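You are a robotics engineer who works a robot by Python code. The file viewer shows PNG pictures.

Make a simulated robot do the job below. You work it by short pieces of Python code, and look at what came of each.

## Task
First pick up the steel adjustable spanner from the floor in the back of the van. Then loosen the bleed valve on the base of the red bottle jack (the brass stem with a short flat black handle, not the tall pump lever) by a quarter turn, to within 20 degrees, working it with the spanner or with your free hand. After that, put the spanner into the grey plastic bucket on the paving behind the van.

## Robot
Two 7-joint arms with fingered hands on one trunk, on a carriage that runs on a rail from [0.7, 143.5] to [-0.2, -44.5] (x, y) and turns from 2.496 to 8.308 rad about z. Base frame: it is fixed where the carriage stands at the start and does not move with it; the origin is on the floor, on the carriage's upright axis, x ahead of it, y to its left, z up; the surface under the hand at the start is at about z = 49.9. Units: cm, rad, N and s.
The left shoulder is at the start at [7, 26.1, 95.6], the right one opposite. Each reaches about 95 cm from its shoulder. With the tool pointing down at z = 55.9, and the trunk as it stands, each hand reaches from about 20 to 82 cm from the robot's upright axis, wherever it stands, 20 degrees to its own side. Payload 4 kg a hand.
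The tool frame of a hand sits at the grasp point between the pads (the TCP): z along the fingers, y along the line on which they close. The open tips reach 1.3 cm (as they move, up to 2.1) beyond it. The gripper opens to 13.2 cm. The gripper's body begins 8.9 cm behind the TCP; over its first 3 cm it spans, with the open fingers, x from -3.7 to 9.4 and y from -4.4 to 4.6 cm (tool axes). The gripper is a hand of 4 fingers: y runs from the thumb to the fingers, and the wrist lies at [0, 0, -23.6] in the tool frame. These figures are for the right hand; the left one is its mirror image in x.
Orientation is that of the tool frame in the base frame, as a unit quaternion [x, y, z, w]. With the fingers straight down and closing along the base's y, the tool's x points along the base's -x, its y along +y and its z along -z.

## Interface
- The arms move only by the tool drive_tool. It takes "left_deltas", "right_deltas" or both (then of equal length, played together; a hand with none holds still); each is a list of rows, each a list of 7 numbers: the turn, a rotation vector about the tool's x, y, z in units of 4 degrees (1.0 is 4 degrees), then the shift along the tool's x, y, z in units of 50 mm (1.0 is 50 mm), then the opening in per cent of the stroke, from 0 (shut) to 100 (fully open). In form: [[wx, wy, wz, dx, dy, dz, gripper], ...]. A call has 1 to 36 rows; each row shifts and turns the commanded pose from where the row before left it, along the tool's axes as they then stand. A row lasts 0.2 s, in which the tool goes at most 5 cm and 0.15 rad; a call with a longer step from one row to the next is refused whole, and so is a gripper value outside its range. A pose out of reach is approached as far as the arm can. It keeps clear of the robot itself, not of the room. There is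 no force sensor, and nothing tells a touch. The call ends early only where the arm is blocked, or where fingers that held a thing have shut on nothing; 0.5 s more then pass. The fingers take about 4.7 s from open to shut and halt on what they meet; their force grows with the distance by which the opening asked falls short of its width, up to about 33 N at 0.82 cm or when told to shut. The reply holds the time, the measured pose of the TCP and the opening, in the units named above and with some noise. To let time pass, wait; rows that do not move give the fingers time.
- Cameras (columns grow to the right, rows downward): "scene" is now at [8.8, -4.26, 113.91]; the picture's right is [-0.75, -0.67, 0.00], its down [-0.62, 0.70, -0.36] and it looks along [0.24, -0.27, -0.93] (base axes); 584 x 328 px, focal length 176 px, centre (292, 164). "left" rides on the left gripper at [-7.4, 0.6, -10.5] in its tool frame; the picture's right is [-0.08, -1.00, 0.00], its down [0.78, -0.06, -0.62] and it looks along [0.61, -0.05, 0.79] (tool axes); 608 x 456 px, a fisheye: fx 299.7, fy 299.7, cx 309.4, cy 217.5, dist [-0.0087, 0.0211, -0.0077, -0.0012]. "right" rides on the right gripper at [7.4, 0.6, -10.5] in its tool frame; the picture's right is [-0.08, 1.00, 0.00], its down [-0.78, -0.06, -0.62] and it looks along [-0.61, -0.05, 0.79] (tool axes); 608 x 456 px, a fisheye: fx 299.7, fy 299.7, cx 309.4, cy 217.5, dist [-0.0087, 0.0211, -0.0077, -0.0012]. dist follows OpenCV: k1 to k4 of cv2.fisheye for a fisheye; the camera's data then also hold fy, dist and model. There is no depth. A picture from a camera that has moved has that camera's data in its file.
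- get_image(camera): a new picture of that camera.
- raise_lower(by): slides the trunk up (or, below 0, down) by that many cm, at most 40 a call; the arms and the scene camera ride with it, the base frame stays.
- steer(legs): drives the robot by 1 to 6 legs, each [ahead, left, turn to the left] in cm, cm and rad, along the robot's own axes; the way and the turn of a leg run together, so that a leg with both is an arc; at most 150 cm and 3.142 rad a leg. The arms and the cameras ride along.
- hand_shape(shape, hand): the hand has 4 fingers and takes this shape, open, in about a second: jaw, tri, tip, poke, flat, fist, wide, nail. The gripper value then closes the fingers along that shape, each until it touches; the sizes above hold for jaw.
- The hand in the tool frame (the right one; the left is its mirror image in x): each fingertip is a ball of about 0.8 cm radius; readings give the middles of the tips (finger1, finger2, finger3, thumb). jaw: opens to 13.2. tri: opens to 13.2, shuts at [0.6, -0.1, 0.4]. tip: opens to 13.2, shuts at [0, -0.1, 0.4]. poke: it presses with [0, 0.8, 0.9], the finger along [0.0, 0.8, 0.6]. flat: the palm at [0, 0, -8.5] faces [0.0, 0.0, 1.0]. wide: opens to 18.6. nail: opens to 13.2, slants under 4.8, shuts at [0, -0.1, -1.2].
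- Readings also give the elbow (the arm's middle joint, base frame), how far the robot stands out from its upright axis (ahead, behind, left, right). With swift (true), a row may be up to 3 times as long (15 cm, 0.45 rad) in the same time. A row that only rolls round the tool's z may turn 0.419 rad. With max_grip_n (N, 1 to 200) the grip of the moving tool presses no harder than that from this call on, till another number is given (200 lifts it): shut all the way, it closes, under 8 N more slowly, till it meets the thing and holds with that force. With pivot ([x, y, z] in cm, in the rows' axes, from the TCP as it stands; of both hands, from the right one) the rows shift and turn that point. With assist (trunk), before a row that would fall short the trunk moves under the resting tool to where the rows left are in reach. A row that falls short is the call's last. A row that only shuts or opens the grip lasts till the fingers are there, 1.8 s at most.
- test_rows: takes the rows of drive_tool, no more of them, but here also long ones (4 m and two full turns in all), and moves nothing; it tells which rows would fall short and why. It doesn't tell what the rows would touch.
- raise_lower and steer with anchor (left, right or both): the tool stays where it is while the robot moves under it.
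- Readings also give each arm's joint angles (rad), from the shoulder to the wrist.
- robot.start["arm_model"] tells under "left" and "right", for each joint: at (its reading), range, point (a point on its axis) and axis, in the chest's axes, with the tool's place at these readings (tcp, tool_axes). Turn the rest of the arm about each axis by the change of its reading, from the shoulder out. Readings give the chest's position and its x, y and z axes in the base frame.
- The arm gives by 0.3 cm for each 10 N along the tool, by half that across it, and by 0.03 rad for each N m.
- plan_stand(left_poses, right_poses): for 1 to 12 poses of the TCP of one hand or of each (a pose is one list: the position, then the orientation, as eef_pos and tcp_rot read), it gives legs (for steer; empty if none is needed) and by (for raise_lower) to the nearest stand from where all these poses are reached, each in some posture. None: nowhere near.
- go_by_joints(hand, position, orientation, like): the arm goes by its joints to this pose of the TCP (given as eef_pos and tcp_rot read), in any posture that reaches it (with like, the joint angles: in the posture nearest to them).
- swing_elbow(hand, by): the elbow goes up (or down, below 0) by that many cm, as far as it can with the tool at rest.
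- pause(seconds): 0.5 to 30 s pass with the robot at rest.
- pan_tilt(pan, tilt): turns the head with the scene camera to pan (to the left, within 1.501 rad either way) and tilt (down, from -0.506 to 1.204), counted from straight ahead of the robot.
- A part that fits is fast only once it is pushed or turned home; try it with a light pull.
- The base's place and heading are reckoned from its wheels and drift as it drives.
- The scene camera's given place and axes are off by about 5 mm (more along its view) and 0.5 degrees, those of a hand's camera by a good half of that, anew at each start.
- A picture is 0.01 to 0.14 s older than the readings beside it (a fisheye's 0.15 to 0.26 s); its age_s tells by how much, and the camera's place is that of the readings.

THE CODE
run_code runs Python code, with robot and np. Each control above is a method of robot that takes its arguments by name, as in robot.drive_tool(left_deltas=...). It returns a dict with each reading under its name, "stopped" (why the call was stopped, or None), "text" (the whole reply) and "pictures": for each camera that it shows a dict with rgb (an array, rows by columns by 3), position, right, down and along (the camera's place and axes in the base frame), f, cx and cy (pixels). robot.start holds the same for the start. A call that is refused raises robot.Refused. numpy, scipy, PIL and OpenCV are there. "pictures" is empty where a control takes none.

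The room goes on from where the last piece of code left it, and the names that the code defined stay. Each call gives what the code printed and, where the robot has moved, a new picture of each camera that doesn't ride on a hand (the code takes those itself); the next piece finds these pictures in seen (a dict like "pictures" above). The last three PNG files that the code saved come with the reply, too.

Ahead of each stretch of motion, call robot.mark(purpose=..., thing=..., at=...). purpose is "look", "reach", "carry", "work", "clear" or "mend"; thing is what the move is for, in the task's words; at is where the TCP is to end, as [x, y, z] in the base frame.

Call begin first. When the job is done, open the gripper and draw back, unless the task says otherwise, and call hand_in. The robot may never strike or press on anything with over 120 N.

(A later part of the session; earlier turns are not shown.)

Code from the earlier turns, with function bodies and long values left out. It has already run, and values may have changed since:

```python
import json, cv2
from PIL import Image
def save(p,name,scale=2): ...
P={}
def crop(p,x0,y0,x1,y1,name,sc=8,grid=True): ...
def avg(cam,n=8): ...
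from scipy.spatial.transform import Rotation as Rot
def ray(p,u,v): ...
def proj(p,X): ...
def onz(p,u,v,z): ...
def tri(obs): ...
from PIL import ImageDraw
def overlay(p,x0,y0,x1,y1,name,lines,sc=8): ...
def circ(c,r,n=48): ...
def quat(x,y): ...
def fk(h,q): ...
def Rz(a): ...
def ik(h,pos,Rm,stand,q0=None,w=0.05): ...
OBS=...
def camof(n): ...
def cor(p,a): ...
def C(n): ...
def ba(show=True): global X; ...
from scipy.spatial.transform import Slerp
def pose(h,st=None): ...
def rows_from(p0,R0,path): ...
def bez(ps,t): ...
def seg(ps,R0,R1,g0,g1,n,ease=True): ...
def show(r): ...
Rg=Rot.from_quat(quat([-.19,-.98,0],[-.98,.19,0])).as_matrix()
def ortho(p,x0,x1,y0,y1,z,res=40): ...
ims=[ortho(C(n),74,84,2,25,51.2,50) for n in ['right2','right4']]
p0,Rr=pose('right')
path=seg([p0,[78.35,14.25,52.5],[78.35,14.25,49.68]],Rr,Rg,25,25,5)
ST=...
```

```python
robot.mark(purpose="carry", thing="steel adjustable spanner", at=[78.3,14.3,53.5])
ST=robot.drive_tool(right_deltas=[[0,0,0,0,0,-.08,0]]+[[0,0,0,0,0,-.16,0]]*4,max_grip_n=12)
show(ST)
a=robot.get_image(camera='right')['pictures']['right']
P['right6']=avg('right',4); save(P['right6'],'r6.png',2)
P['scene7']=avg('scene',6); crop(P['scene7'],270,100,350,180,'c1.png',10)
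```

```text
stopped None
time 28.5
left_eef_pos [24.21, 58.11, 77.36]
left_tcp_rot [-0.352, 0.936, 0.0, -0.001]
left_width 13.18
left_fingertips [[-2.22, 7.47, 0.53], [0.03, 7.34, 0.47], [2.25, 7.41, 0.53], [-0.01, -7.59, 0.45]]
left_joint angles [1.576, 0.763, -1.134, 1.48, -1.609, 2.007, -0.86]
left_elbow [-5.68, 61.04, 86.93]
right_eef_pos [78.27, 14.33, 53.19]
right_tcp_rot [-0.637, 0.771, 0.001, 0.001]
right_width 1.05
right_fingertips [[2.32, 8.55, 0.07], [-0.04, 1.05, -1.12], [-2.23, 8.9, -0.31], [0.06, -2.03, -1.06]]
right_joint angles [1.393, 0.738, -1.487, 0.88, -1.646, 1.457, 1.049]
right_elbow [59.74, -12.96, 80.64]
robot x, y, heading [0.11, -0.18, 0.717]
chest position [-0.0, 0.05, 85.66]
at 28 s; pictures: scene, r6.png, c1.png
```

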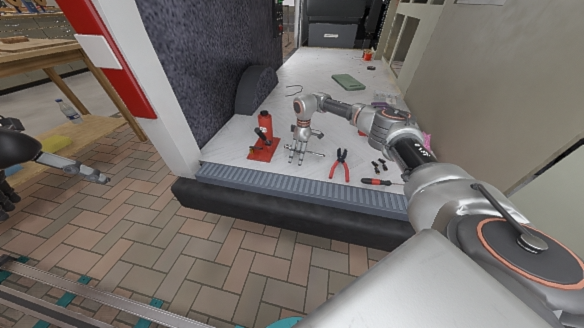

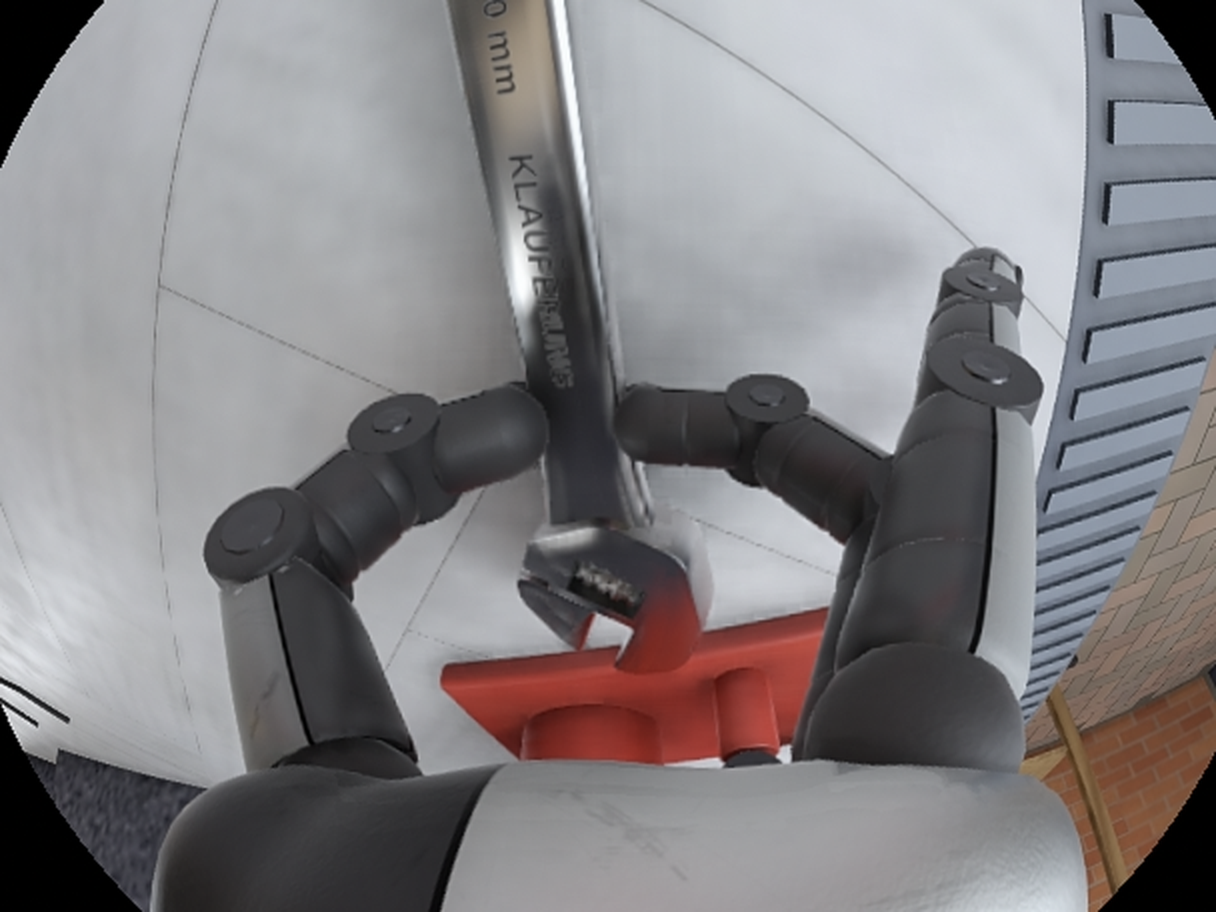

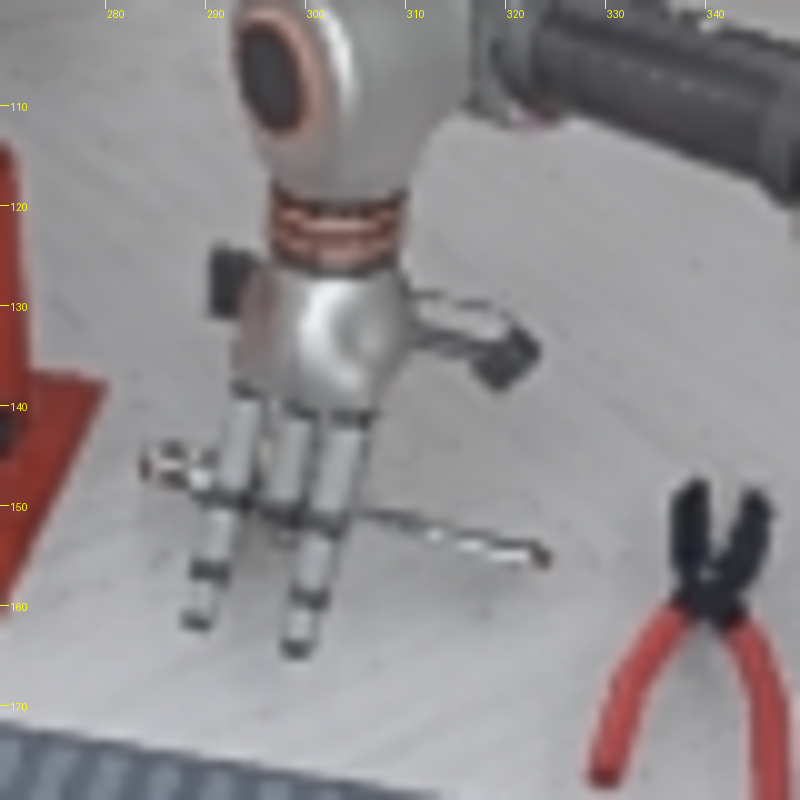

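```python
ST=robot.pause(seconds=2); print(ST['right_fingertips'],ST['right_width'])
P['right7']=avg('right',4)
A=P['right6']['rgb'][0:360,200:400]; B=P['right7']['rgb'][0:360,200:400]
D=np.clip(np.abs(A.astype(int)-B)*4,0,255).astype(np.uint8)
Image.fromarray(np.hstack([A,B,D])).resize((1800,1080),Image.LANCZOS).save('d.png')
```

```text
[[2.32, 8.55, 0.07], [-0.03, 1.15, -1.08], [-2.23, 8.9, -0.31], [0.06, -2.03, -1.06]] 0.91
at 30 s; pictures: scene, d.png
```

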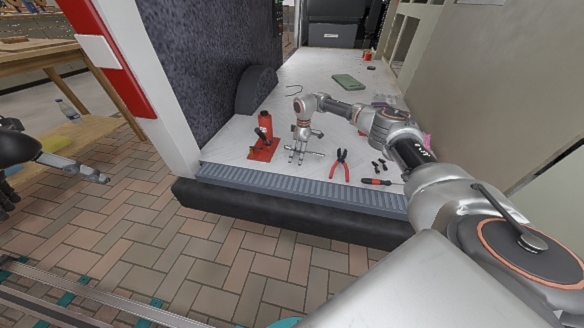

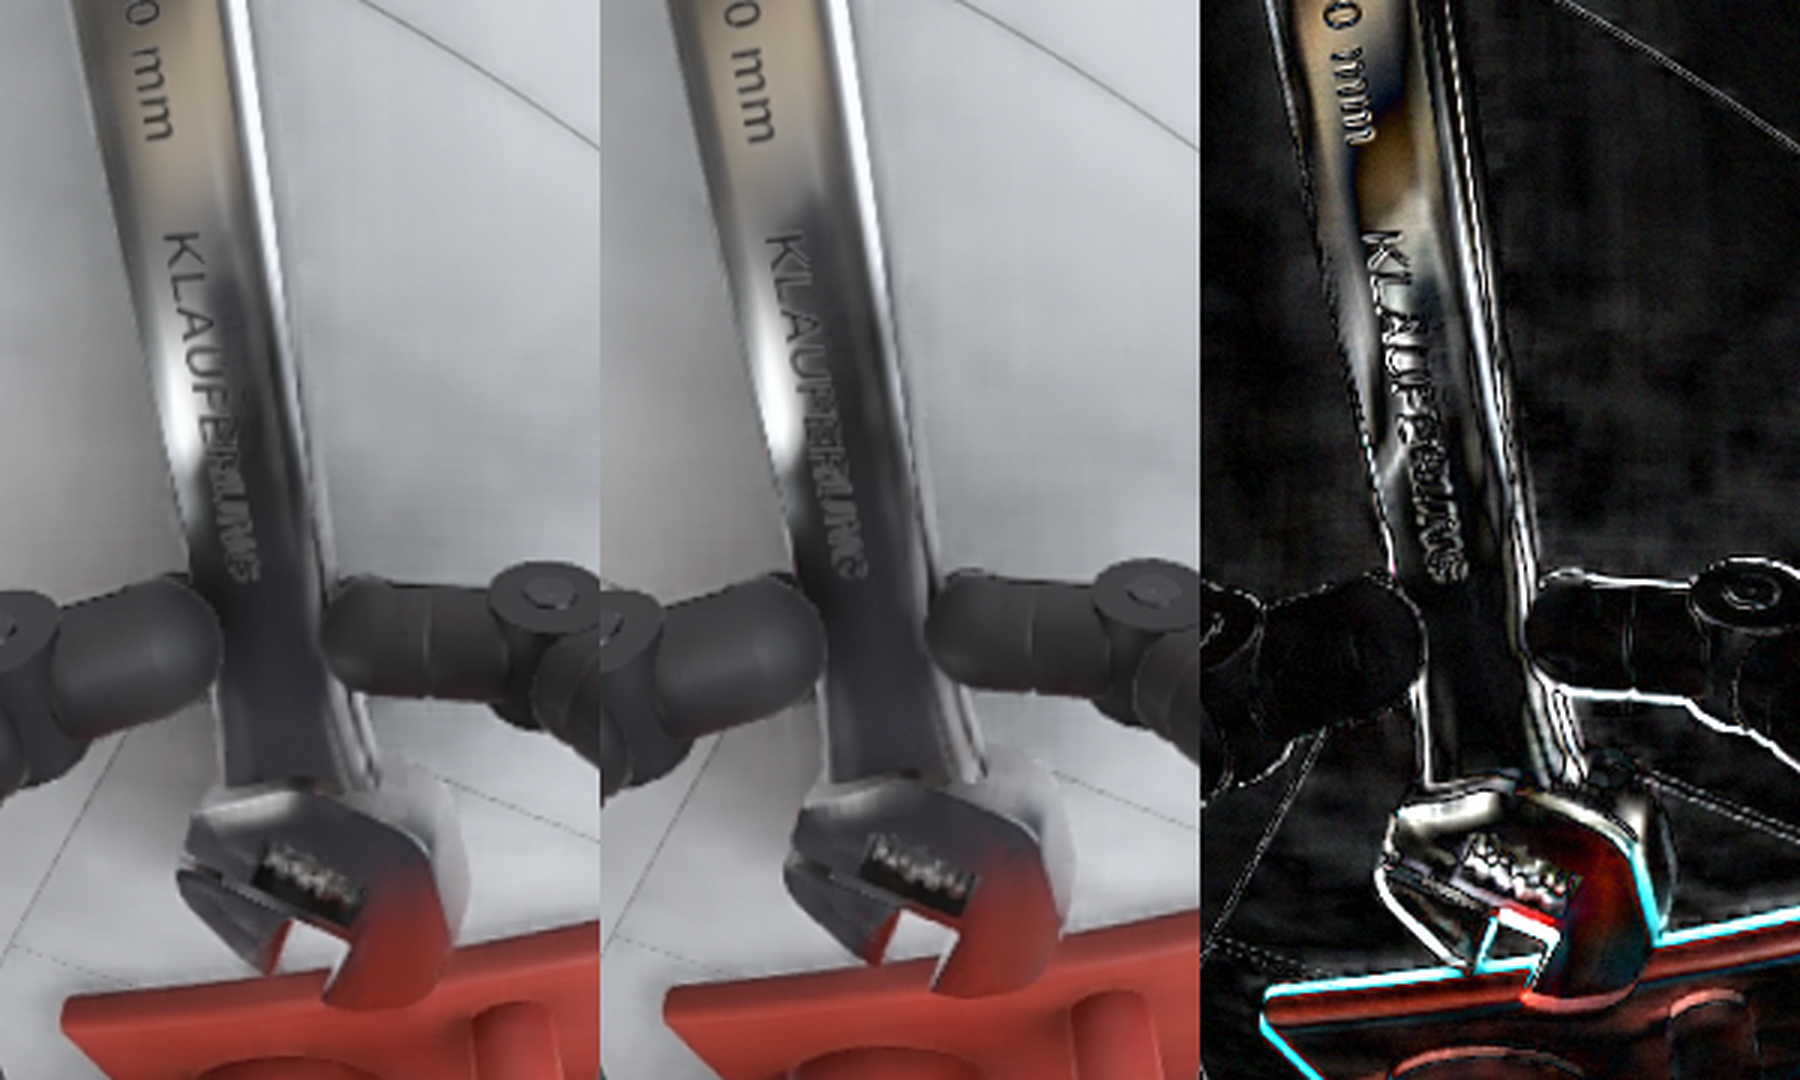

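```python
ST=robot.pause(seconds=3); print(ST['right_fingertips'],ST['right_width'])
P['right8']=avg('right',4)
def cmp(a,b,name='d.png'):
    A=P[a]['rgb'][0:360,200:400]; B=P[b]['rgb'][0:360,200:400]
    D=np.clip(np.abs(A.astype(int)-B)*4,0,255).astype(np.uint8)
    Image.fromarray(np.hstack([A,B,D])).resize((1500,900),Image.LANCZOS).save(name)
cmp('right7','right8')
```

```text
[[2.32, 8.55, 0.07], [-0.03, 1.15, -1.08], [-2.23, 8.9, -0.31], [0.06, -2.03, -1.06]] 0.91
at 33 s; pictures: scene, d.png
```

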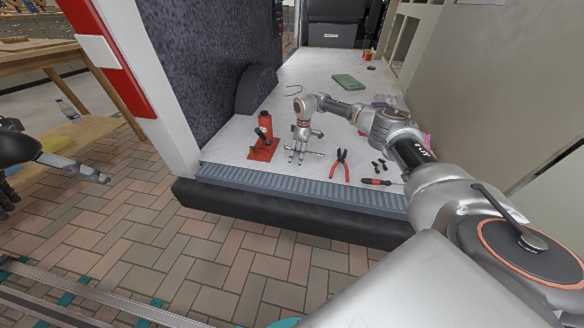

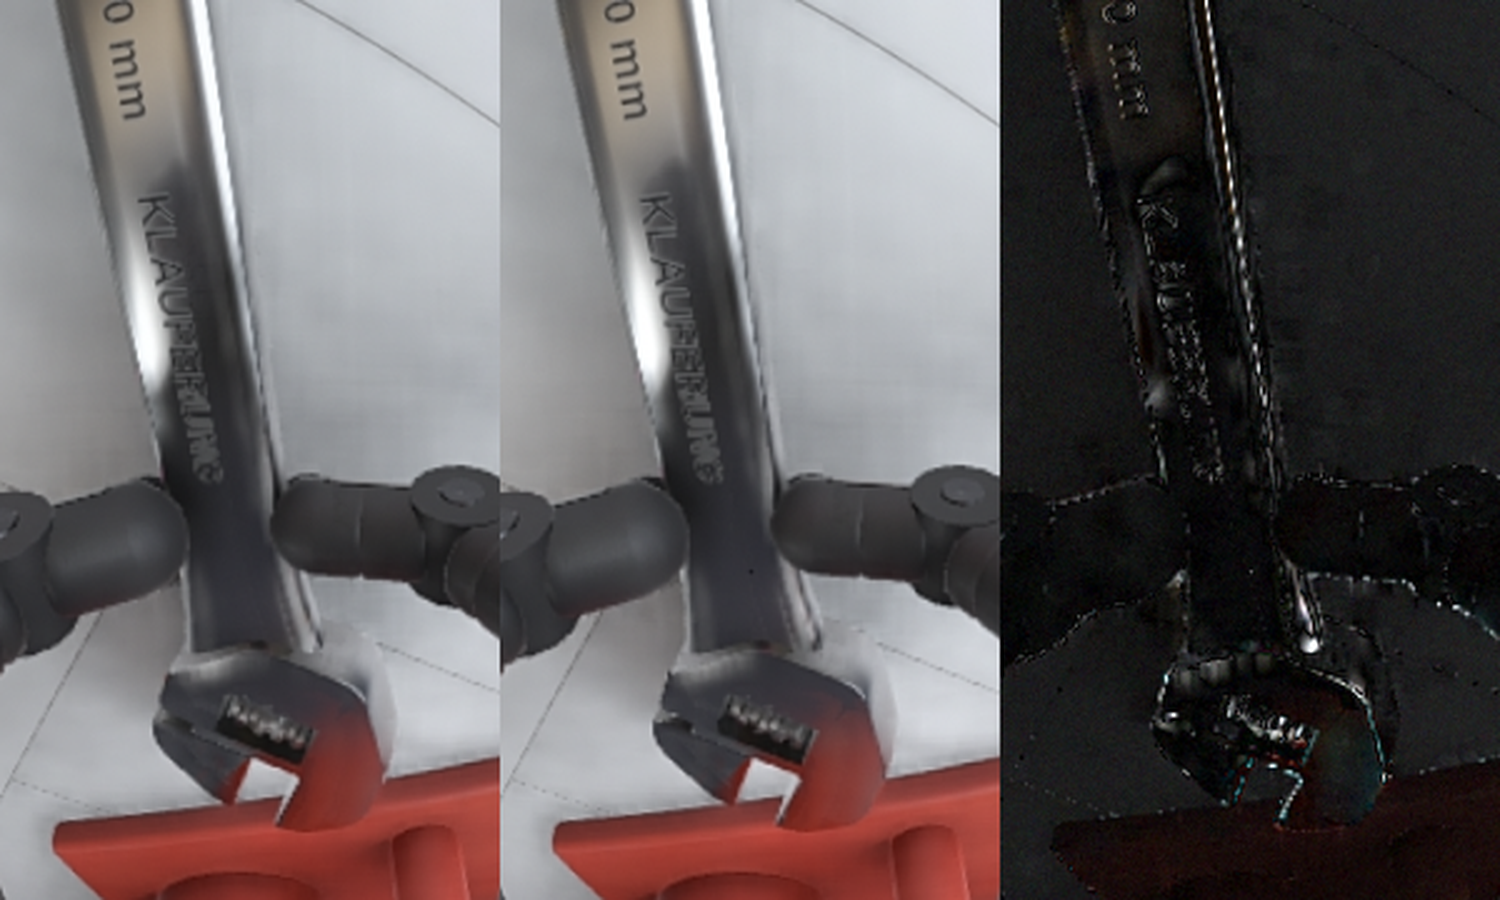

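```python
robot.mark(purpose="reach", thing="bleed valve handle", at=[72,34.5,55])
ST=robot.hand_shape(shape='poke',hand='left'); show(ST)
P['left1']=avg('left',4); save(P['left1'],'l1.png',2)
P['scene8']=avg('scene',4); crop(P['scene8'],0,90,150,240,'c1.png',6)
```

```text
stopped None
time 35.1
left_eef_pos [24.22, 58.11, 77.34]
left_tcp_rot [-0.352, 0.936, 0.0, -0.001]
left_width 0.01
left_fingertips [[-2.29, 0.96, -3.26], [0.04, 1.27, -2.82], [2.31, 1.03, -3.23], [0.02, 0.24, 0.34]]
left_joint angles [1.576, 0.763, -1.134, 1.48, -1.609, 2.007, -0.86]
left_elbow [-5.68, 61.04, 86.93]
right_eef_pos [78.28, 14.33, 53.15]
right_tcp_rot [-0.637, 0.771, 0.001, 0.001]
right_width 0.92
right_fingertips [[2.32, 8.55, 0.07], [0.0, 1.17, -0.98], [-2.23, 8.9, -0.31], [-0.05, -1.95, -1.21]]
right_joint angles [1.393, 0.737, -1.487, 0.878, -1.646, 1.457, 1.049]
right_elbow [59.77, -12.63, 80.46]
robot x, y, heading [0.11, -0.18, 0.717]
chest position [0.01, 0.05, 85.66]
at 35 s; pictures: scene, l1.png, c1.png
```

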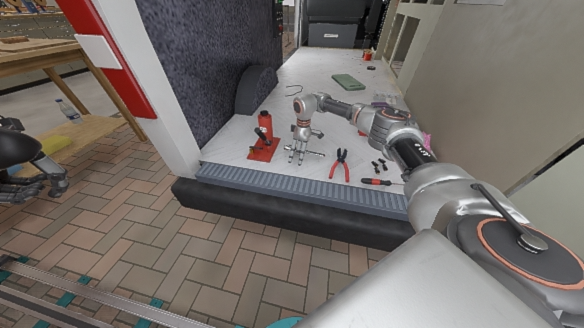

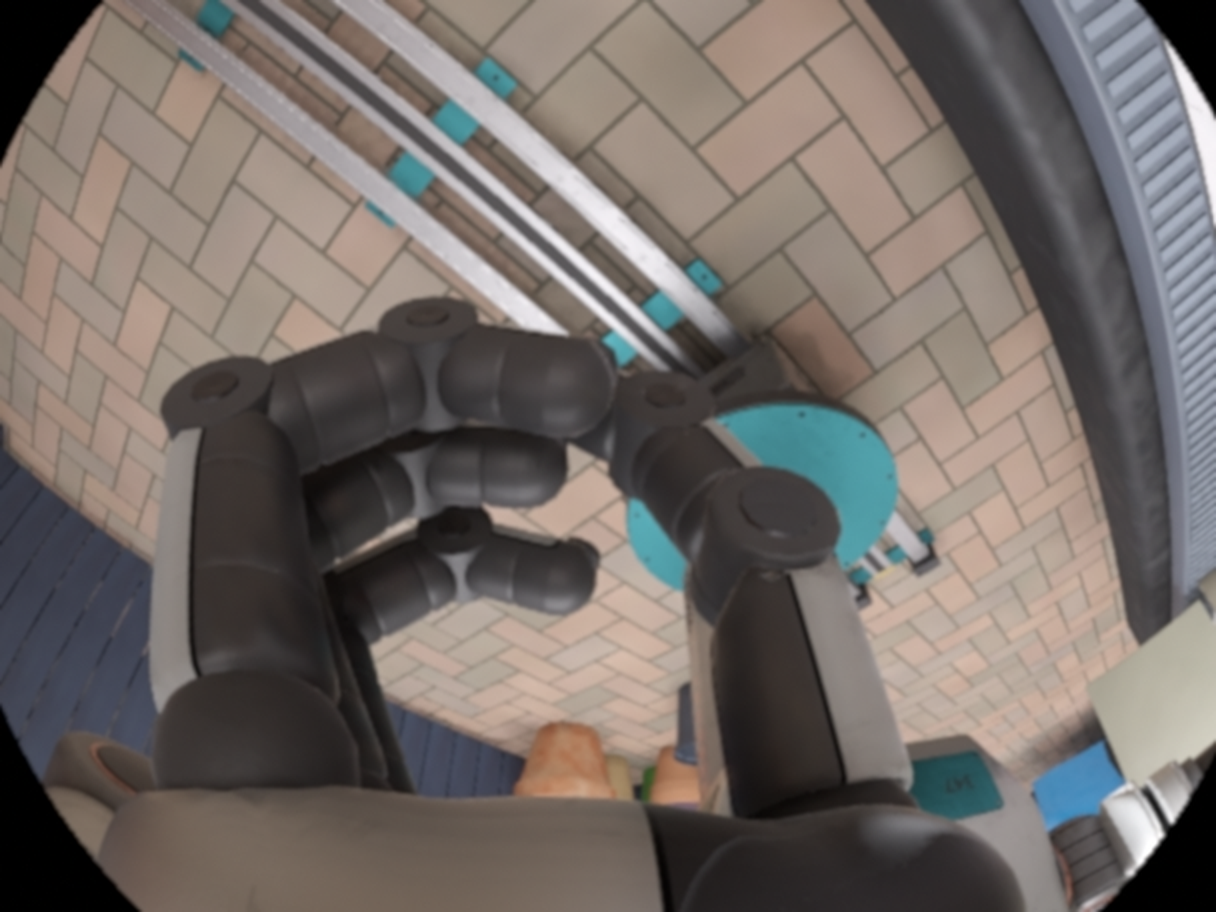

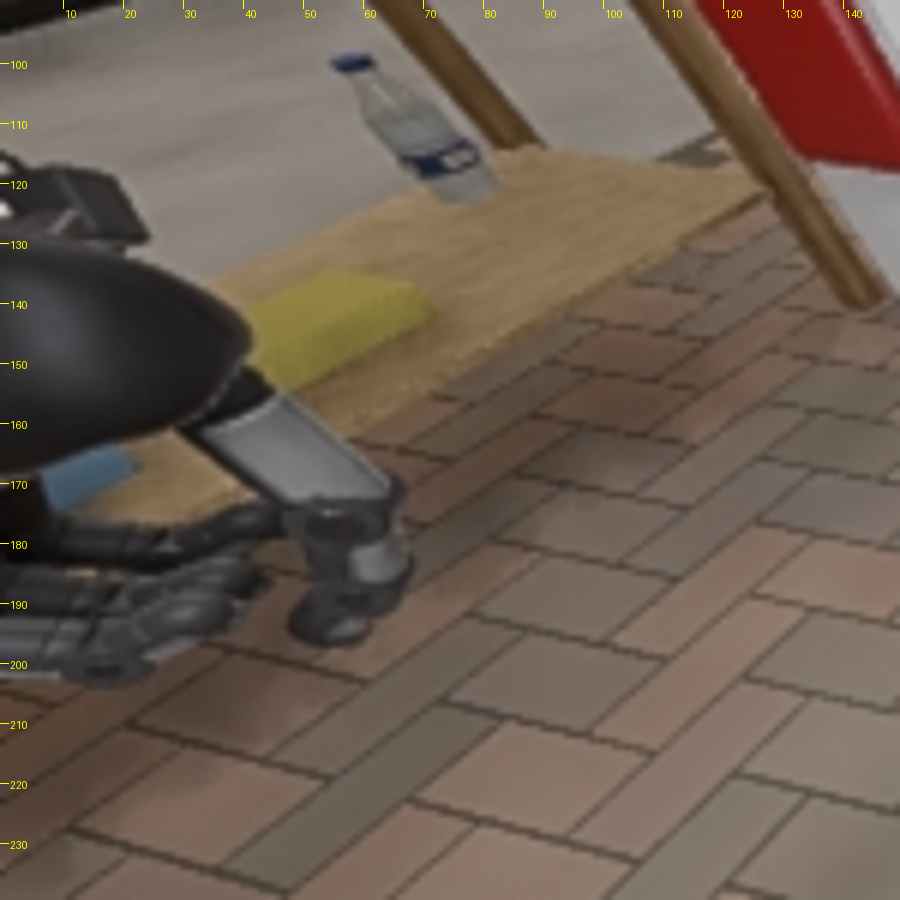

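```python
pl,Rl=pose('left'); c=C('left1')
def ontoolx(c,p,R,u,v,x):
    o,d=ray(c,u,v); o=R.T@(o-p); d=R.T@d; return o+d*(x-o[0])/d[0]
for n,u,v,x in [('thDIP',331.5,198.5,-1.0),('thPIP',389,253.5,-1.05),('fDIP',214,159,-3.3),('fPIP',108,193,-3.35)]: print(n,ontoolx(c,pl,Rl,u,v,x))
OBS['pump']=[('scene0',72,170),('scene1',274.3,157),('right0',574,155),('scene2',487,264.5),('right1',294,199),('scene4',267.8,142.3)]
OBS['pumpface']=[('right2',369,362),('right0',569.5,155),('right1',286,194)]
OBS['stem']=[('scene0',67,196),('scene1',259.3,163.2),('right0',586,136),('scene2',453,249),('scene4',250.8,150.3)]
ba(False)
for k in ['pump','pumpface','stem','htip','htail','lever','saddle']: print(k,X[k])
c=C('right1'); print(onz(c,316.7,187.5,55.25),onz(c,322.5,182.7,55.25), onz(c,256.3,289,66.3),onz(c,307.3,290,66.3))
crop(P['right1'],305,170,365,205,'c1.png',18); crop(P['right0'],565,122,605,155,'c2.png',20)
```

```text
thDIP [-1.  -0.6 -1.6]
thPIP [-1.05 -2.16 -4.33]
fDIP [-3.3   2.94 -3.42]
fPIP [-3.35  5.22 -5.3 ]
scene [-0.31  0.22 -0.09] [0.86 0.01 0.08]
left [-0.13 -0.1   0.03] [-0.03  0.07  0.23]
right [-0.16  0.16  0.24] [0.37 0.06 0.15]
pump [76.84 30.38 56.76]
pumpface [76.84 28.92 56.76]
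stem [73.89 38.41 52.55]
htip [73.95 32.4  55.16]
htail [73.87 39.09 55.23]
lever [66.69 30.39 70.14]
saddle [84.56 33.91 68.16]
[74.4  32.26 55.25] [73.3  32.42 55.25] [85.91 30.88 66.3 ] [82.01 36.26 66.3 ]
at 35 s; pictures: c1.png, c2.png
```

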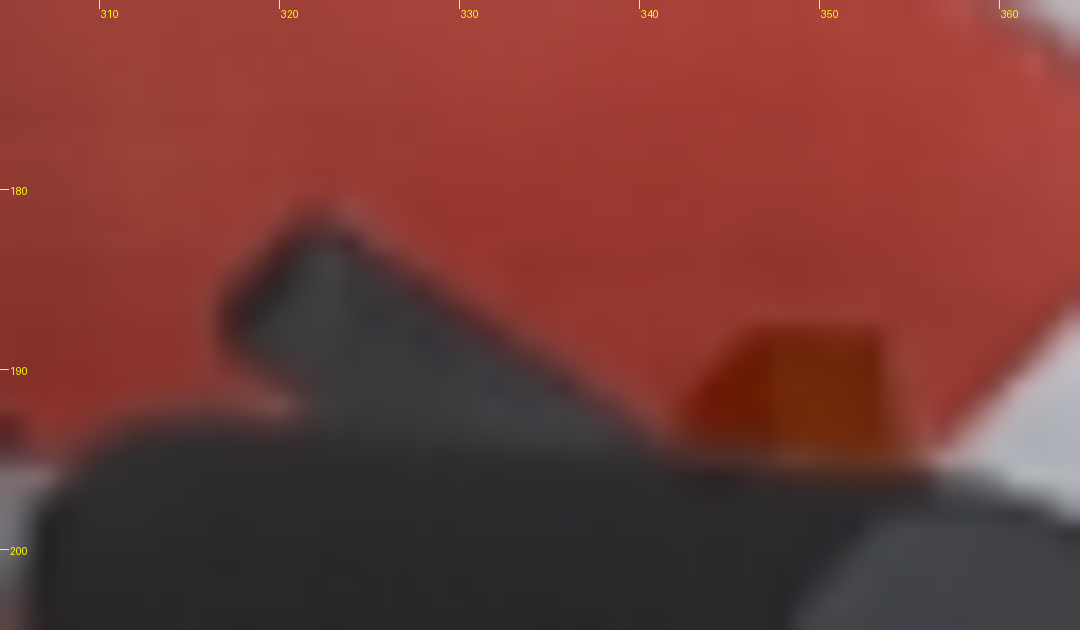

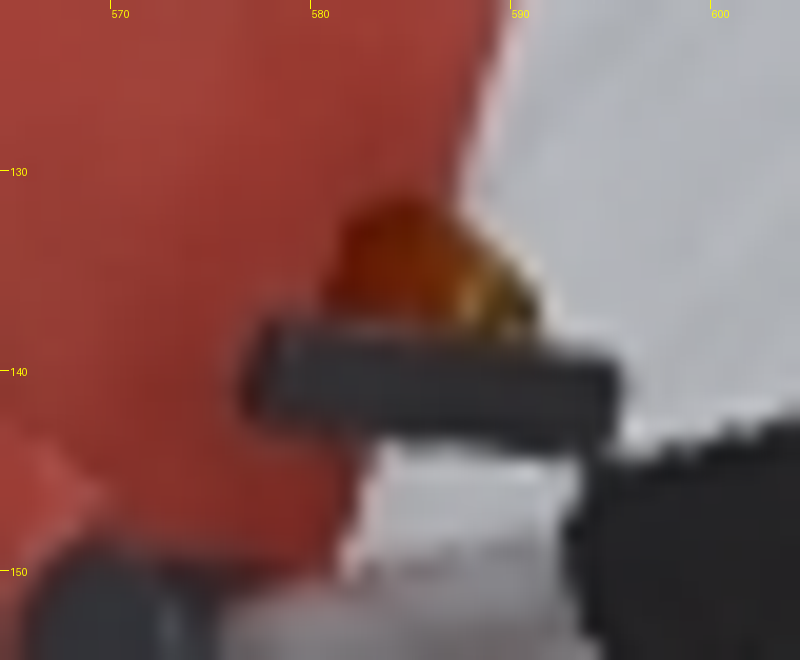

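```python
TIP=np.array([0,0.24,0.34])
def line(a,b,r,n=5): return [(*(np.array(a)*(1-t)+np.array(b)*t),r) for t in np.linspace(0,1,n)]
H=line([0,-1.0,-1.4],[0,-2.7,-4.2],1.05)+line([0,-2.7,-4.2],[0,-3.2,-9],1.15)
for x in(-2.3,0,2.3): H+=line([x,1,-3.1],[x,3,-3.1],1.0,3)+line([x,3,-3.1],[x,5.5,-4.8],1.15,4)+line([x,5.5,-4.8],[x,3.3,-9.3],1.2)
for x in(-2.8,0,2.8):
    for y in(-3.4,0,3.4): H+=line([x,y,-9.9],[x,y,-14],1.4,4)
H+=line([0,0,-15],[0,0,-19],4,3)+[(0,0,-23.6,6.5),(-7.8,.6,-11,2.3),(5,0,-15,2.2)]
H=np.array(H)
STEM=np.array([73.9,38.4,55.05])
def dseg(Pn,a,b):
    a=np.array(a,float);b=np.array(b,float); t=np.clip((Pn-a)@(b-a)/((b-a)@(b-a)),0,1); return np.linalg.norm(Pn-a-t[:,None]*(b-a),axis=1)
def dcyl(Pn,c,r,zt):
    dr=np.hypot(Pn[:,0]-c[0],Pn[:,1]-c[1])-r; dz=Pn[:,2]-zt; return np.where((dr>0)&(dz>0),np.hypot(dr,dz),np.maximum(dr,dz))
def tip_at(a,rad=4.3,off=1.33,z=54.85):
    u=np.array([np.cos(a),np.sin(a),0]); t=np.array([-np.sin(a),np.cos(a),0]); p=STEM+rad*u-off*t; p[2]=z; return p
def clear(tip,R,a):
    Pn=(H[:,:3]-TIP)@R.T+tip; r=H[:,3]; u=np.array([np.cos(a),np.sin(a),0])
    return dict(lever=(dseg(Pn,[76.84,30.4,56.76],[66.7,30.4,70.14])-1.2-r).min(),pump=(dseg(Pn,[76.84,29.5,56.76],[76.84,31.3,56.76])-1.4-r).min(),
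      body=(np.minimum(dcyl(Pn,[84.2,33.8],3.4,66.4),dcyl(Pn,[84.3,33.8],2.1,68.2))-r).min(),handle=(dseg(Pn,STEM-.4*u,STEM+5.7*u)-.55-r).min(),plate=(Pn[:,2]-51.1-r).min())
def Rh(lean,az,yaw):
    # hand straight down with tool y at azimuth yaw, then the wrist leaned toward azimuth az
    lean,az,yaw=np.radians([lean,az,yaw]); y=np.array([np.cos(yaw),np.sin(yaw),0]); z=np.array([0,0,-1.]); R=np.c_[np.cross(y,z),y,z]
    return Rot.from_rotvec(lean*np.array([-np.sin(az),np.cos(az),0])).as_matrix()@R
res=[]
for lean in range(15,55,5):
  for az in range(90,190,10):
    for yaw in range(-180,180,15):
        R=Rh(lean,az,yaw); cs=[clear(tip_at(a),R,a) for a in np.radians([-90,-70,-45,-20,0])]+[clear(tip_at(-np.pi/2,off=2.3),R,-np.pi/2)]
        m={k:min(c[k] for c in cs) for k in cs[0]}
        res.append((min(m['lever'],m['pump'],m['body'],m['handle']+1.8),lean,az,yaw,{k:round(float(v),1) for k,v in m.items()}))
res.sort(key=lambda a:-a[0])
for r in res[:25]: print(r)
```

```text
(np.float64(1.4235541583802247), 30, 110, -180, {'lever': 1.4, 'pump': 1.5, 'body': 1.6, 'handle': -0.2, 'plate': 4.0})
(np.float64(1.3964176852312367), 35, 100, -180, {'lever': 1.8, 'pump': 1.6, 'body': 1.7, 'handle': -0.4, 'plate': 3.8})
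(np.float64(1.338421947974037), 35, 100, -165, {'lever': 1.3, 'pump': 1.7, 'body': 2.0, 'handle': -0.4, 'plate': 4.1})
(np.float64(1.3330166750303623), 35, 110, -180, {'lever': 1.8, 'pump': 1.6, 'body': 2.0, 'handle': -0.5, 'plate': 3.6})
(np.float64(1.316439422542497), 30, 120, -180, {'lever': 1.3, 'pump': 1.5, 'body': 1.9, 'handle': -0.4, 'plate': 3.9})
(np.float64(1.3106273753668), 35, 90, -180, {'lever': 1.7, 'pump': 1.5, 'body': 1.3, 'handle': -0.4, 'plate': 4.1})
(np.float64(1.3085246079908113), 35, 130, 45, {'lever': 1.4, 'pump': 1.4, 'body': 1.6, 'handle': -0.5, 'plate': 4.0})
(np.float64(1.3003471938678715), 30, 100, -180, {'lever': 1.4, 'pump': 1.4, 'body': 1.3, 'handle': -0.2, 'plate': 4.2})
(np.float64(1.2731212235534384), 35, 110, -165, {'lever': 1.3, 'pump': 1.7, 'body': 2.2, 'handle': -0.5, 'plate': 4.0})
(np.float64(1.263554968120646), 40, 100, -165, {'lever': 1.7, 'pump': 1.9, 'body': 2.1, 'handle': -0.5, 'plate': 3.9})
(np.float64(1.2488011271206128), 40, 120, 30, {'lever': 2.1, 'pump': 1.8, 'body': 1.3, 'handle': -0.6, 'plate': 3.8})
(np.float64(1.2440979614985186), 45, 120, 15, {'lever': 1.7, 'pump': 2.1, 'body': 1.4, 'handle': -0.6, 'plate': 3.7})
(np.float64(1.2435325755680702), 35, 90, -165, {'lever': 1.3, 'pump': 1.6, 'body': 1.6, 'handle': -0.6, 'plate': 3.9})
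(np.float64(1.2319281736404069), 40, 140, 45, {'lever': 1.2, 'pump': 1.5, 'body': 2.1, 'handle': -0.5, 'plate': 3.9})
(np.float64(1.1917243634683006), 30, 130, -180, {'lever': 1.2, 'pump': 1.4, 'body': 2.1, 'handle': -0.6, 'plate': 3.8})
(np.float64(1.168709566879665), 40, 90, -180, {'lever': 2.0, 'pump': 1.6, 'body': 1.6, 'handle': -0.6, 'plate': 3.8})
(np.float64(1.1674838060624404), 30, 120, 165, {'lever': 1.7, 'pump': 1.2, 'body': 1.6, 'handle': -0.6, 'plate': 3.8})
(np.float64(1.1648235144972936), 35, 100, 150, {'lever': 2.0, 'pump': 1.2, 'body': 1.2, 'handle': -0.6, 'plate': 3.4})
(np.float64(1.1622543550713722), 30, 110, 165, {'lever': 1.8, 'pump': 1.2, 'body': 1.3, 'handle': -0.6, 'plate': 3.8})
(np.float64(1.1590691915857418), 35, 140, 165, {'lever': 1.4, 'pump': 1.2, 'body': 2.4, 'handle': -0.6, 'plate': 3.4})
(np.float64(1.143266975004334), 35, 130, 60, {'lever': 1.4, 'pump': 1.1, 'body': 1.3, 'handle': -0.5, 'plate': 3.6})
(np.float64(1.1319607999901582), 30, 130, 165, {'lever': 1.4, 'pump': 1.1, 'body': 1.8, 'handle': -0.5, 'plate': 3.8})
(np.float64(1.1301779306684279), 50, 130, 15, {'lever': 1.2, 'pump': 2.3, 'body': 2.2, 'handle': -0.7, 'plate': 3.4})
(np.float64(1.1272585536288815), 40, 90, -165, {'lever': 1.7, 'pump': 1.9, 'body': 1.9, 'handle': -0.7, 'plate': 3.8})
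(np.float64(1.1250903140451958), 35, 120, -180, {'lever': 1.6, 'pump': 1.6, 'body': 2.2, 'handle': -0.7, 'plate': 3.5})
at 35 s; pictures: none, as the robot has not moved
```

```python
import itertools
res=[]
for A in itertools.product([30,35,40],[100,115,130],[0,15,30,45]):
  for B in itertools.product([15,25,35],[140,160,180,200],[45,60,75,90]):
    sl=Slerp([0,1],Rot.from_matrix([Rh(*A),Rh(*B)]))
    cs=[clear(tip_at(a),sl(t).as_matrix(),a) for t,a in zip(np.linspace(0,1,6),np.radians(np.linspace(-90,0,6)))]+[clear(tip_at(-np.pi/2,off=2.3),Rh(*A),-np.pi/2)]
    m={k:min(c[k] for c in cs) for k in cs[0]}
    res.append((round(min(m['lever'],m['pump']+.5,m['body'],m['handle']+2.1),2),A,B,{k:round(float(v),1) for k,v in m.items()}))
res.sort(key=lambda a:-a[0])
for r in res[:14]: print(r)
A,B=(35,115,15),(25,170,65)
sl=Slerp([0,1],Rot.from_matrix([Rh(*A),Rh(*B)]))
for hd in [0.1,0,-0.1,-0.2]:
  q=None
  for t,a in zip([0,.5,1],np.radians([-90,-45,0])):
    R=sl(t).as_matrix(); q,e,pts=ik('left',tip_at(a)-R@TIP,R,(0,0,hd,85.66),q); print(hd,q,round(e,2),pts[3],pts[5])
for t,a in zip(np.linspace(0,1,6),np.radians(np.linspace(-90,0,6))): print({k:round(float(v),1) for k,v in clear(tip_at(a),sl(t).as_matrix(),a).items()})
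```

```text
(np.float64(1.7), (40, 100, 0), (35, 160, 60), {'lever': 1.7, 'pump': 1.6, 'body': 1.7, 'handle': -0.4, 'plate': 3.9})
(np.float64(1.66), (35, 100, 15), (35, 160, 75), {'lever': 1.8, 'pump': 1.3, 'body': 1.8, 'handle': -0.4, 'plate': 4.0})
(np.float64(1.63), (40, 100, 0), (35, 160, 75), {'lever': 1.7, 'pump': 1.4, 'body': 2.1, 'handle': -0.5, 'plate': 3.9})
(np.float64(1.61), (35, 100, 15), (35, 160, 90), {'lever': 1.7, 'pump': 1.1, 'body': 2.0, 'handle': -0.5, 'plate': 3.6})
(np.float64(1.57), (35, 100, 15), (35, 160, 60), {'lever': 1.6, 'pump': 1.4, 'body': 1.8, 'handle': -0.4, 'plate': 4.0})
(np.float64(1.55), (40, 100, 0), (35, 160, 90), {'lever': 1.7, 'pump': 1.3, 'body': 2.2, 'handle': -0.5, 'plate': 3.5})
(np.float64(1.54), (35, 115, 30), (35, 140, 45), {'lever': 1.9, 'pump': 1.5, 'body': 1.5, 'handle': -0.4, 'plate': 4.0})
(np.float64(1.53), (35, 115, 30), (35, 140, 60), {'lever': 1.9, 'pump': 1.4, 'body': 1.5, 'handle': -0.5, 'plate': 3.8})
(np.float64(1.5), (40, 130, 45), (35, 140, 45), {'lever': 1.6, 'pump': 1.4, 'body': 1.8, 'handle': -0.6, 'plate': 3.6})
(np.float64(1.49), (40, 100, 0), (35, 140, 60), {'lever': 1.7, 'pump': 1.7, 'body': 1.5, 'handle': -0.5, 'plate': 3.8})
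(np.float64(1.49), (40, 100, 0), (35, 140, 75), {'lever': 1.7, 'pump': 1.5, 'body': 1.8, 'handle': -0.6, 'plate': 3.5})
(np.float64(1.47), (35, 100, 15), (35, 140, 60), {'lever': 1.8, 'pump': 1.5, 'body': 1.5, 'handle': -0.4, 'plate': 3.8})
(np.float64(1.46), (30, 115, 30), (35, 140, 45), {'lever': 1.5, 'pump': 1.5, 'body': 1.5, 'handle': -0.1, 'plate': 4.1})
(np.float64(1.45), (40, 100, 0), (35, 140, 90), {'lever': 1.7, 'pump': 1.4, 'body': 2.0, 'handle': -0.7, 'plate': 3.3})
0.1 [ 1.12  0.55 -0.88  0.72 -1.57  1.34 -3.  ] 0.36 [33.07 47.12 73.19] [66.24 46.25 74.59]
0.1 [ 1.16  0.54 -0.94  0.79 -1.77  1.19 -2.46] 0.0 [33.84 46.59 74.17] [66.69 41.88 75.65]
0.1 [ 1.24  0.49 -1.03  0.77 -2.    1.18 -1.93] 0.0 [35.49 45.1  76.24] [68.12 38.62 76.55]
0 [ 1.06  0.74 -0.9   0.86 -1.48  1.31 -2.96] 0.0 [33.46 49.32 73.08] [66.53 46.5  74.46]
0 [ 1.11  0.73 -0.96  0.95 -1.71  1.17 -2.38] 0.0 [34.27 48.95 74.17] [66.69 41.88 75.65]
0 [ 1.2   0.68 -1.04  0.93 -1.97  1.19 -1.85] 0.0 [36.08 47.52 75.98] [68.12 38.62 76.55]
-0.1 [ 0.96  0.91 -0.85  1.   -1.43  1.27 -2.92] 0.0 [33.64 51.01 73.17] [66.53 46.5  74.46]
-0.1 [ 1.02  0.9  -0.91  1.08 -1.68  1.15 -2.33] 0.0 [34.65 50.52 74.21] [66.69 41.88 75.65]
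-0.1 [ 1.11  0.85 -0.97  1.07 -1.96  1.2  -1.79] 0.0 [36.57 49.1  75.62] [68.12 38.61 76.55]
-0.2 [ 0.88  1.11 -0.89  1.11 -1.29  1.19 -2.91] 0.0 [33.87 52.65 75.09] [66.53 46.5  74.46]
-0.2 [ 0.96  1.09 -0.95  1.18 -1.58  1.08 -2.3 ] 0.0 [35.07 52.03 76.03] [66.69 41.88 75.65]
-0.2 [ 1.07  1.04 -1.    1.18 -1.89  1.16 -1.74] 0.0 [37.1  50.55 76.96] [68.12 38.61 76.55]
{'lever': 1.0, 'pump': 2.2, 'body': 3.3, 'handle': -0.1, 'plate': 4.0}
{'lever': 1.4, 'pump': 1.8, 'body': 2.4, 'handle': 0.1, 'plate': 4.1}
{'lever': 0.7, 'pump': 1.4, 'body': 1.9, 'handle': 0.2, 'plate': 4.1}
{'lever': 0.3, 'pump': 1.1, 'body': 1.6, 'handle': 0.3, 'plate': 4.1}
{'lever': 0.8, 'pump': 1.3, 'body': 0.6, 'handle': 0.4, 'plate': 4.1}
{'lever': 1.6, 'pump': 1.7, 'body': -0.1, 'handle': 0.6, 'plate': 4.1}
at 35 s; pictures: none, as the robot has not moved
```

```python
crop(P['left1'],520,290,608,400,'c1.png',9); crop(P['left0'],560,180,608,270,'c2.png',9); crop(P['scene3'],160,0,260,240,'c3.png',4)
print(tri([(C('left1'),569,322),(C('scene3'),223,224)]))
for z in (46,48,50,52): print(z,onz(C('left1'),544,345,z),onz(C('left1'),569,322,z),onz(C('scene3'),223,224,z),onz(C('scene3'),176,231,z),onz(C('left0'),595,228,z),onz(C('right0'),146,58,z),onz(C('right0'),120,1,z))
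```

```text
(array([ 41.16, -57.59,  50.76]), [array([-4.3,  0.3]), array([-3.6, -1.5])])
46 [ 30.53 -87.58  46.  ] [ 44.78 -76.38  46.  ] [ 41.64 -60.29  46.  ] [ 61.93 -54.96  46.  ] [ 25.91 -70.74  46.  ] [ 56.73 -55.07  46.  ] [ 43.87 -58.19  46.  ]
48 [ 30.46 -80.36  48.  ] [ 44.03 -69.69  48.  ] [ 40.62 -58.88  48.  ] [ 60.36 -53.69  48.  ] [ 27.37 -66.92  48.  ] [ 56.66 -53.94  48.  ] [ 44.27 -56.94  48.  ]
50 [ 30.39 -73.14  50.  ] [ 43.28 -63.01  50.  ] [ 39.61 -57.47  50.  ] [ 58.78 -52.43  50.  ] [ 28.83 -63.1   50.  ] [ 56.59 -52.8   50.  ] [ 44.68 -55.69  50.  ]
52 [ 30.32 -65.92  52.  ] [ 42.52 -56.32  52.  ] [ 38.59 -56.06  52.  ] [ 57.2  -51.17  52.  ] [ 30.29 -59.27  52.  ] [ 56.51 -51.67  52.  ] [ 45.08 -54.44  52.  ]
at 35 s; pictures: c1.png, c2.png, c3.png
```

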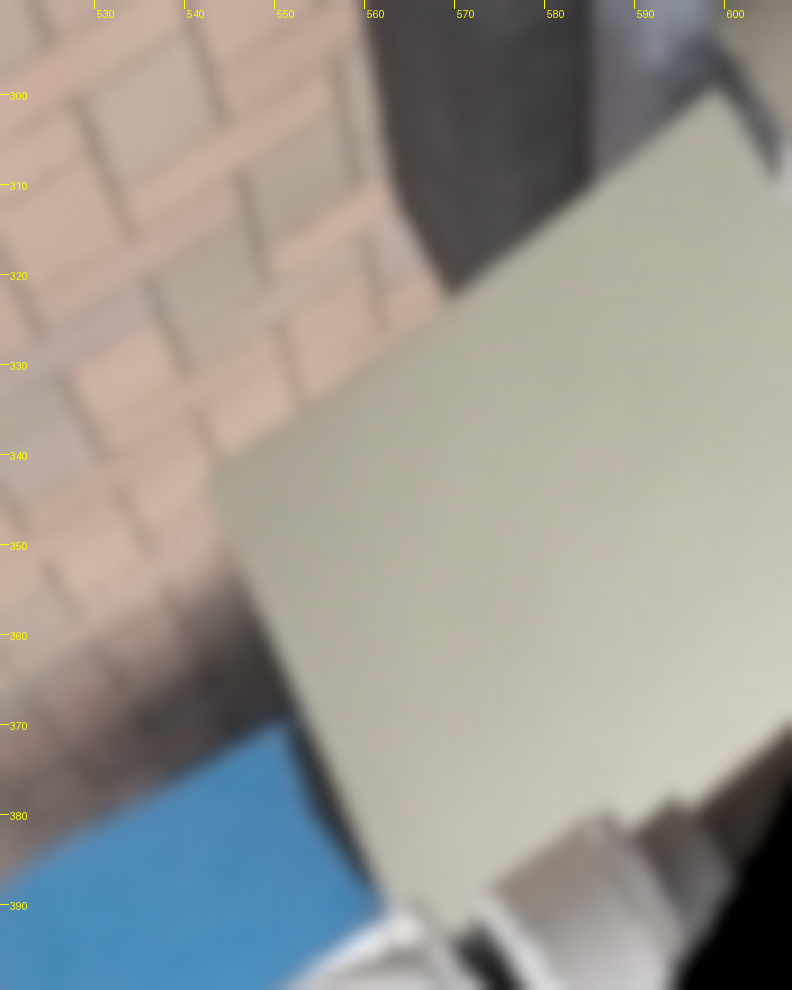

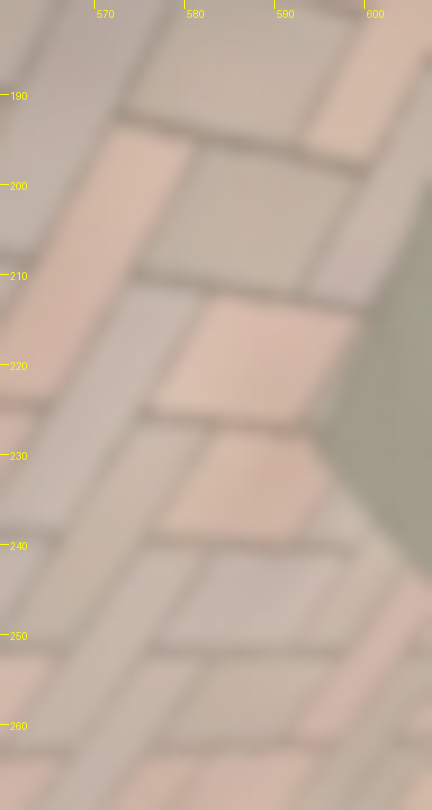

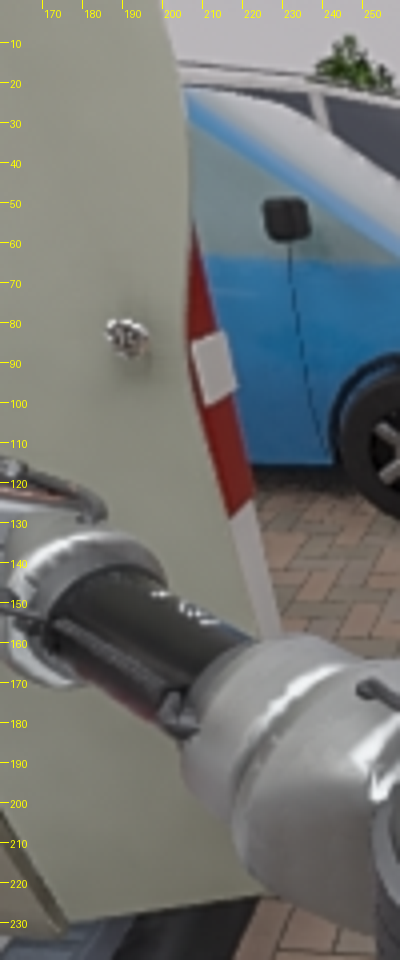

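```python
print(tri([(C('left1'),543,342),(C('left0'),594.5,228)]))
p0,Rr=pose('right')
tg=Rz(0.717)@np.array([48,-8,66.]); Rt=Rz(np.radians(45))@Rg
path=seg([p0,[77,13,65],[58,12,66],tg],Rr,Rt,0,0,20)
rows=rows_from(p0,Rr,path); t=robot.test_rows(right_deltas=rows)['text']; print(t,tg)
if t.startswith('every row'):
    robot.mark(purpose="carry", thing="steel adjustable spanner", at=[float(v) for v in tg])
    ST=robot.drive_tool(right_deltas=rows); show(ST)
    P['right9']=avg('right',3); save(P['right9'],'r9.png',2)
    print('elbow after turn',Rz(-0.74)@ST['right_elbow'])
```

```text
(array([ 30.47, -58.26,  52.61]), [array([-0. , -0.6]), array([0.3, 0.7])])
every row is in reach
right fingertips at the last pose, as now bent (base frame): [[35.7, 18.8, 65.9], [40.5, 24.8, 67.0], [32.8, 22.4, 66.2], [43.0, 26.6, 67.2]] [41.44 25.51 66.  ]
stopped None
time 39.5
left_eef_pos [24.21, 58.12, 77.34]
left_tcp_rot [-0.352, 0.936, 0.0, -0.001]
left_width 0.01
left_fingertips [[-2.28, 1.08, -3.29], [0.09, 1.07, -3.23], [2.33, 1.08, -3.28], [-0.02, -0.01, 0.33]]
left_joint angles [1.564, 0.761, -1.121, 1.482, -1.618, 2.014, -0.862]
left_elbow [-5.64, 60.77, 86.76]
right_eef_pos [41.46, 25.67, 66.09]
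right_tcp_rot [0.882, -0.47, 0.0, -0.002]
right_width 0.97
right_fingertips [[2.32, 8.55, 0.07], [0.0, 1.17, -0.98], [-2.23, 8.9, -0.31], [-0.05, -1.95, -1.21]]
right_joint angles [1.588, 0.48, -1.482, 1.752, -1.543, 1.66, 1.4]
right_elbow [58.08, -3.37, 86.69]
robot x, y, heading [0.11, -0.18, 0.717]
chest position [0.18, 0.06, 85.66]
elbow after turn [ 40.62 -41.65  86.69]
at 40 s; pictures: scene, r9.png
```

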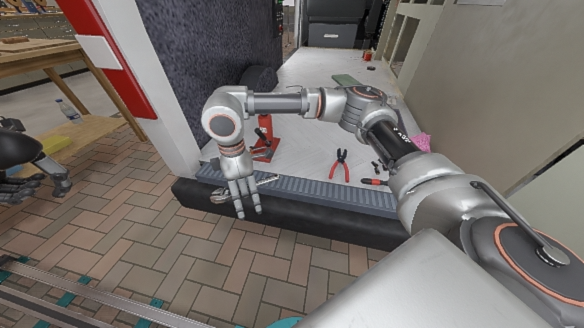

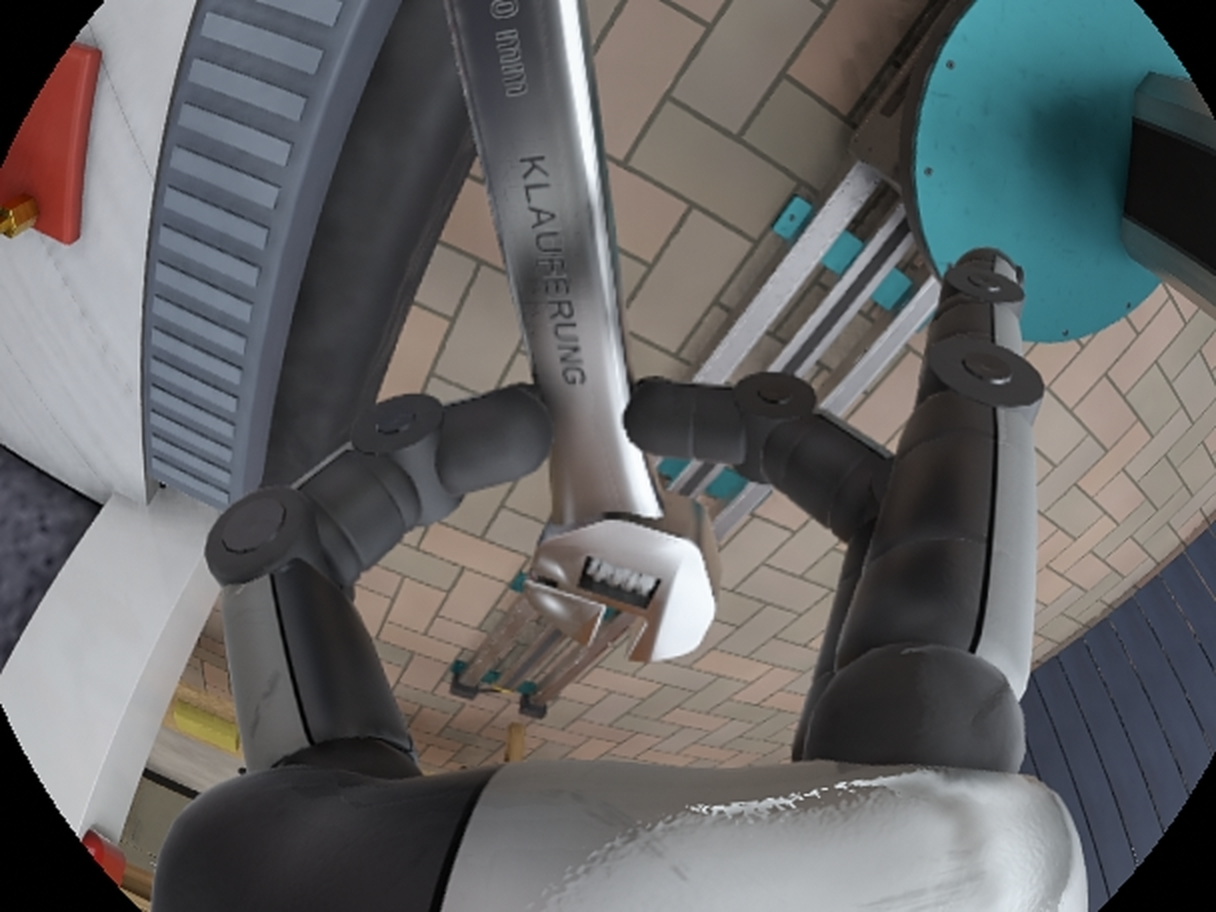

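```python
robot.mark(purpose="reach", thing="bleed valve handle", at=[71.6,34.1,55])
ST=robot.steer(legs=[[0,0,-0.75]]); print(ST['stopped'])
ST=robot.pan_tilt(pan=0.0,tilt=0.75); show(ST)
P['right10']=avg('right',3); save(P['right10'],'r10.png',1)
P['scene9']=avg('scene'); crop(P['scene9'],170,95,280,195,'c1.png',10)
```

```text
None
stopped None
time 43.3
left_eef_pos [57.22, 26.13, 77.33]
left_tcp_rot [0.014, 1.0, -0.001, 0.0]
left_width 0.01
left_fingertips [[-2.28, 1.08, -3.29], [0.09, 1.07, -3.23], [2.33, 1.08, -3.28], [-0.02, -0.01, 0.33]]
left_joint angles [1.564, 0.761, -1.121, 1.482, -1.618, 2.014, -0.862]
left_elbow [37.34, 48.92, 86.74]
right_eef_pos [47.74, -9.52, 66.12]
right_tcp_rot [-0.65, 0.76, -0.001, -0.001]
right_width 1.01
right_fingertips [[2.32, 8.55, 0.07], [-0.03, 1.08, -1.06], [-2.23, 8.9, -0.31], [-0.08, -1.93, -1.22]]
right_joint angles [1.588, 0.48, -1.484, 1.749, -1.539, 1.665, 1.4]
right_elbow [40.43, -41.65, 86.75]
robot x, y, heading [-0.05, -0.15, -0.028]
chest position [0.18, 0.04, 85.66]
at 43 s; pictures: scene, r10.png, c1.png
```

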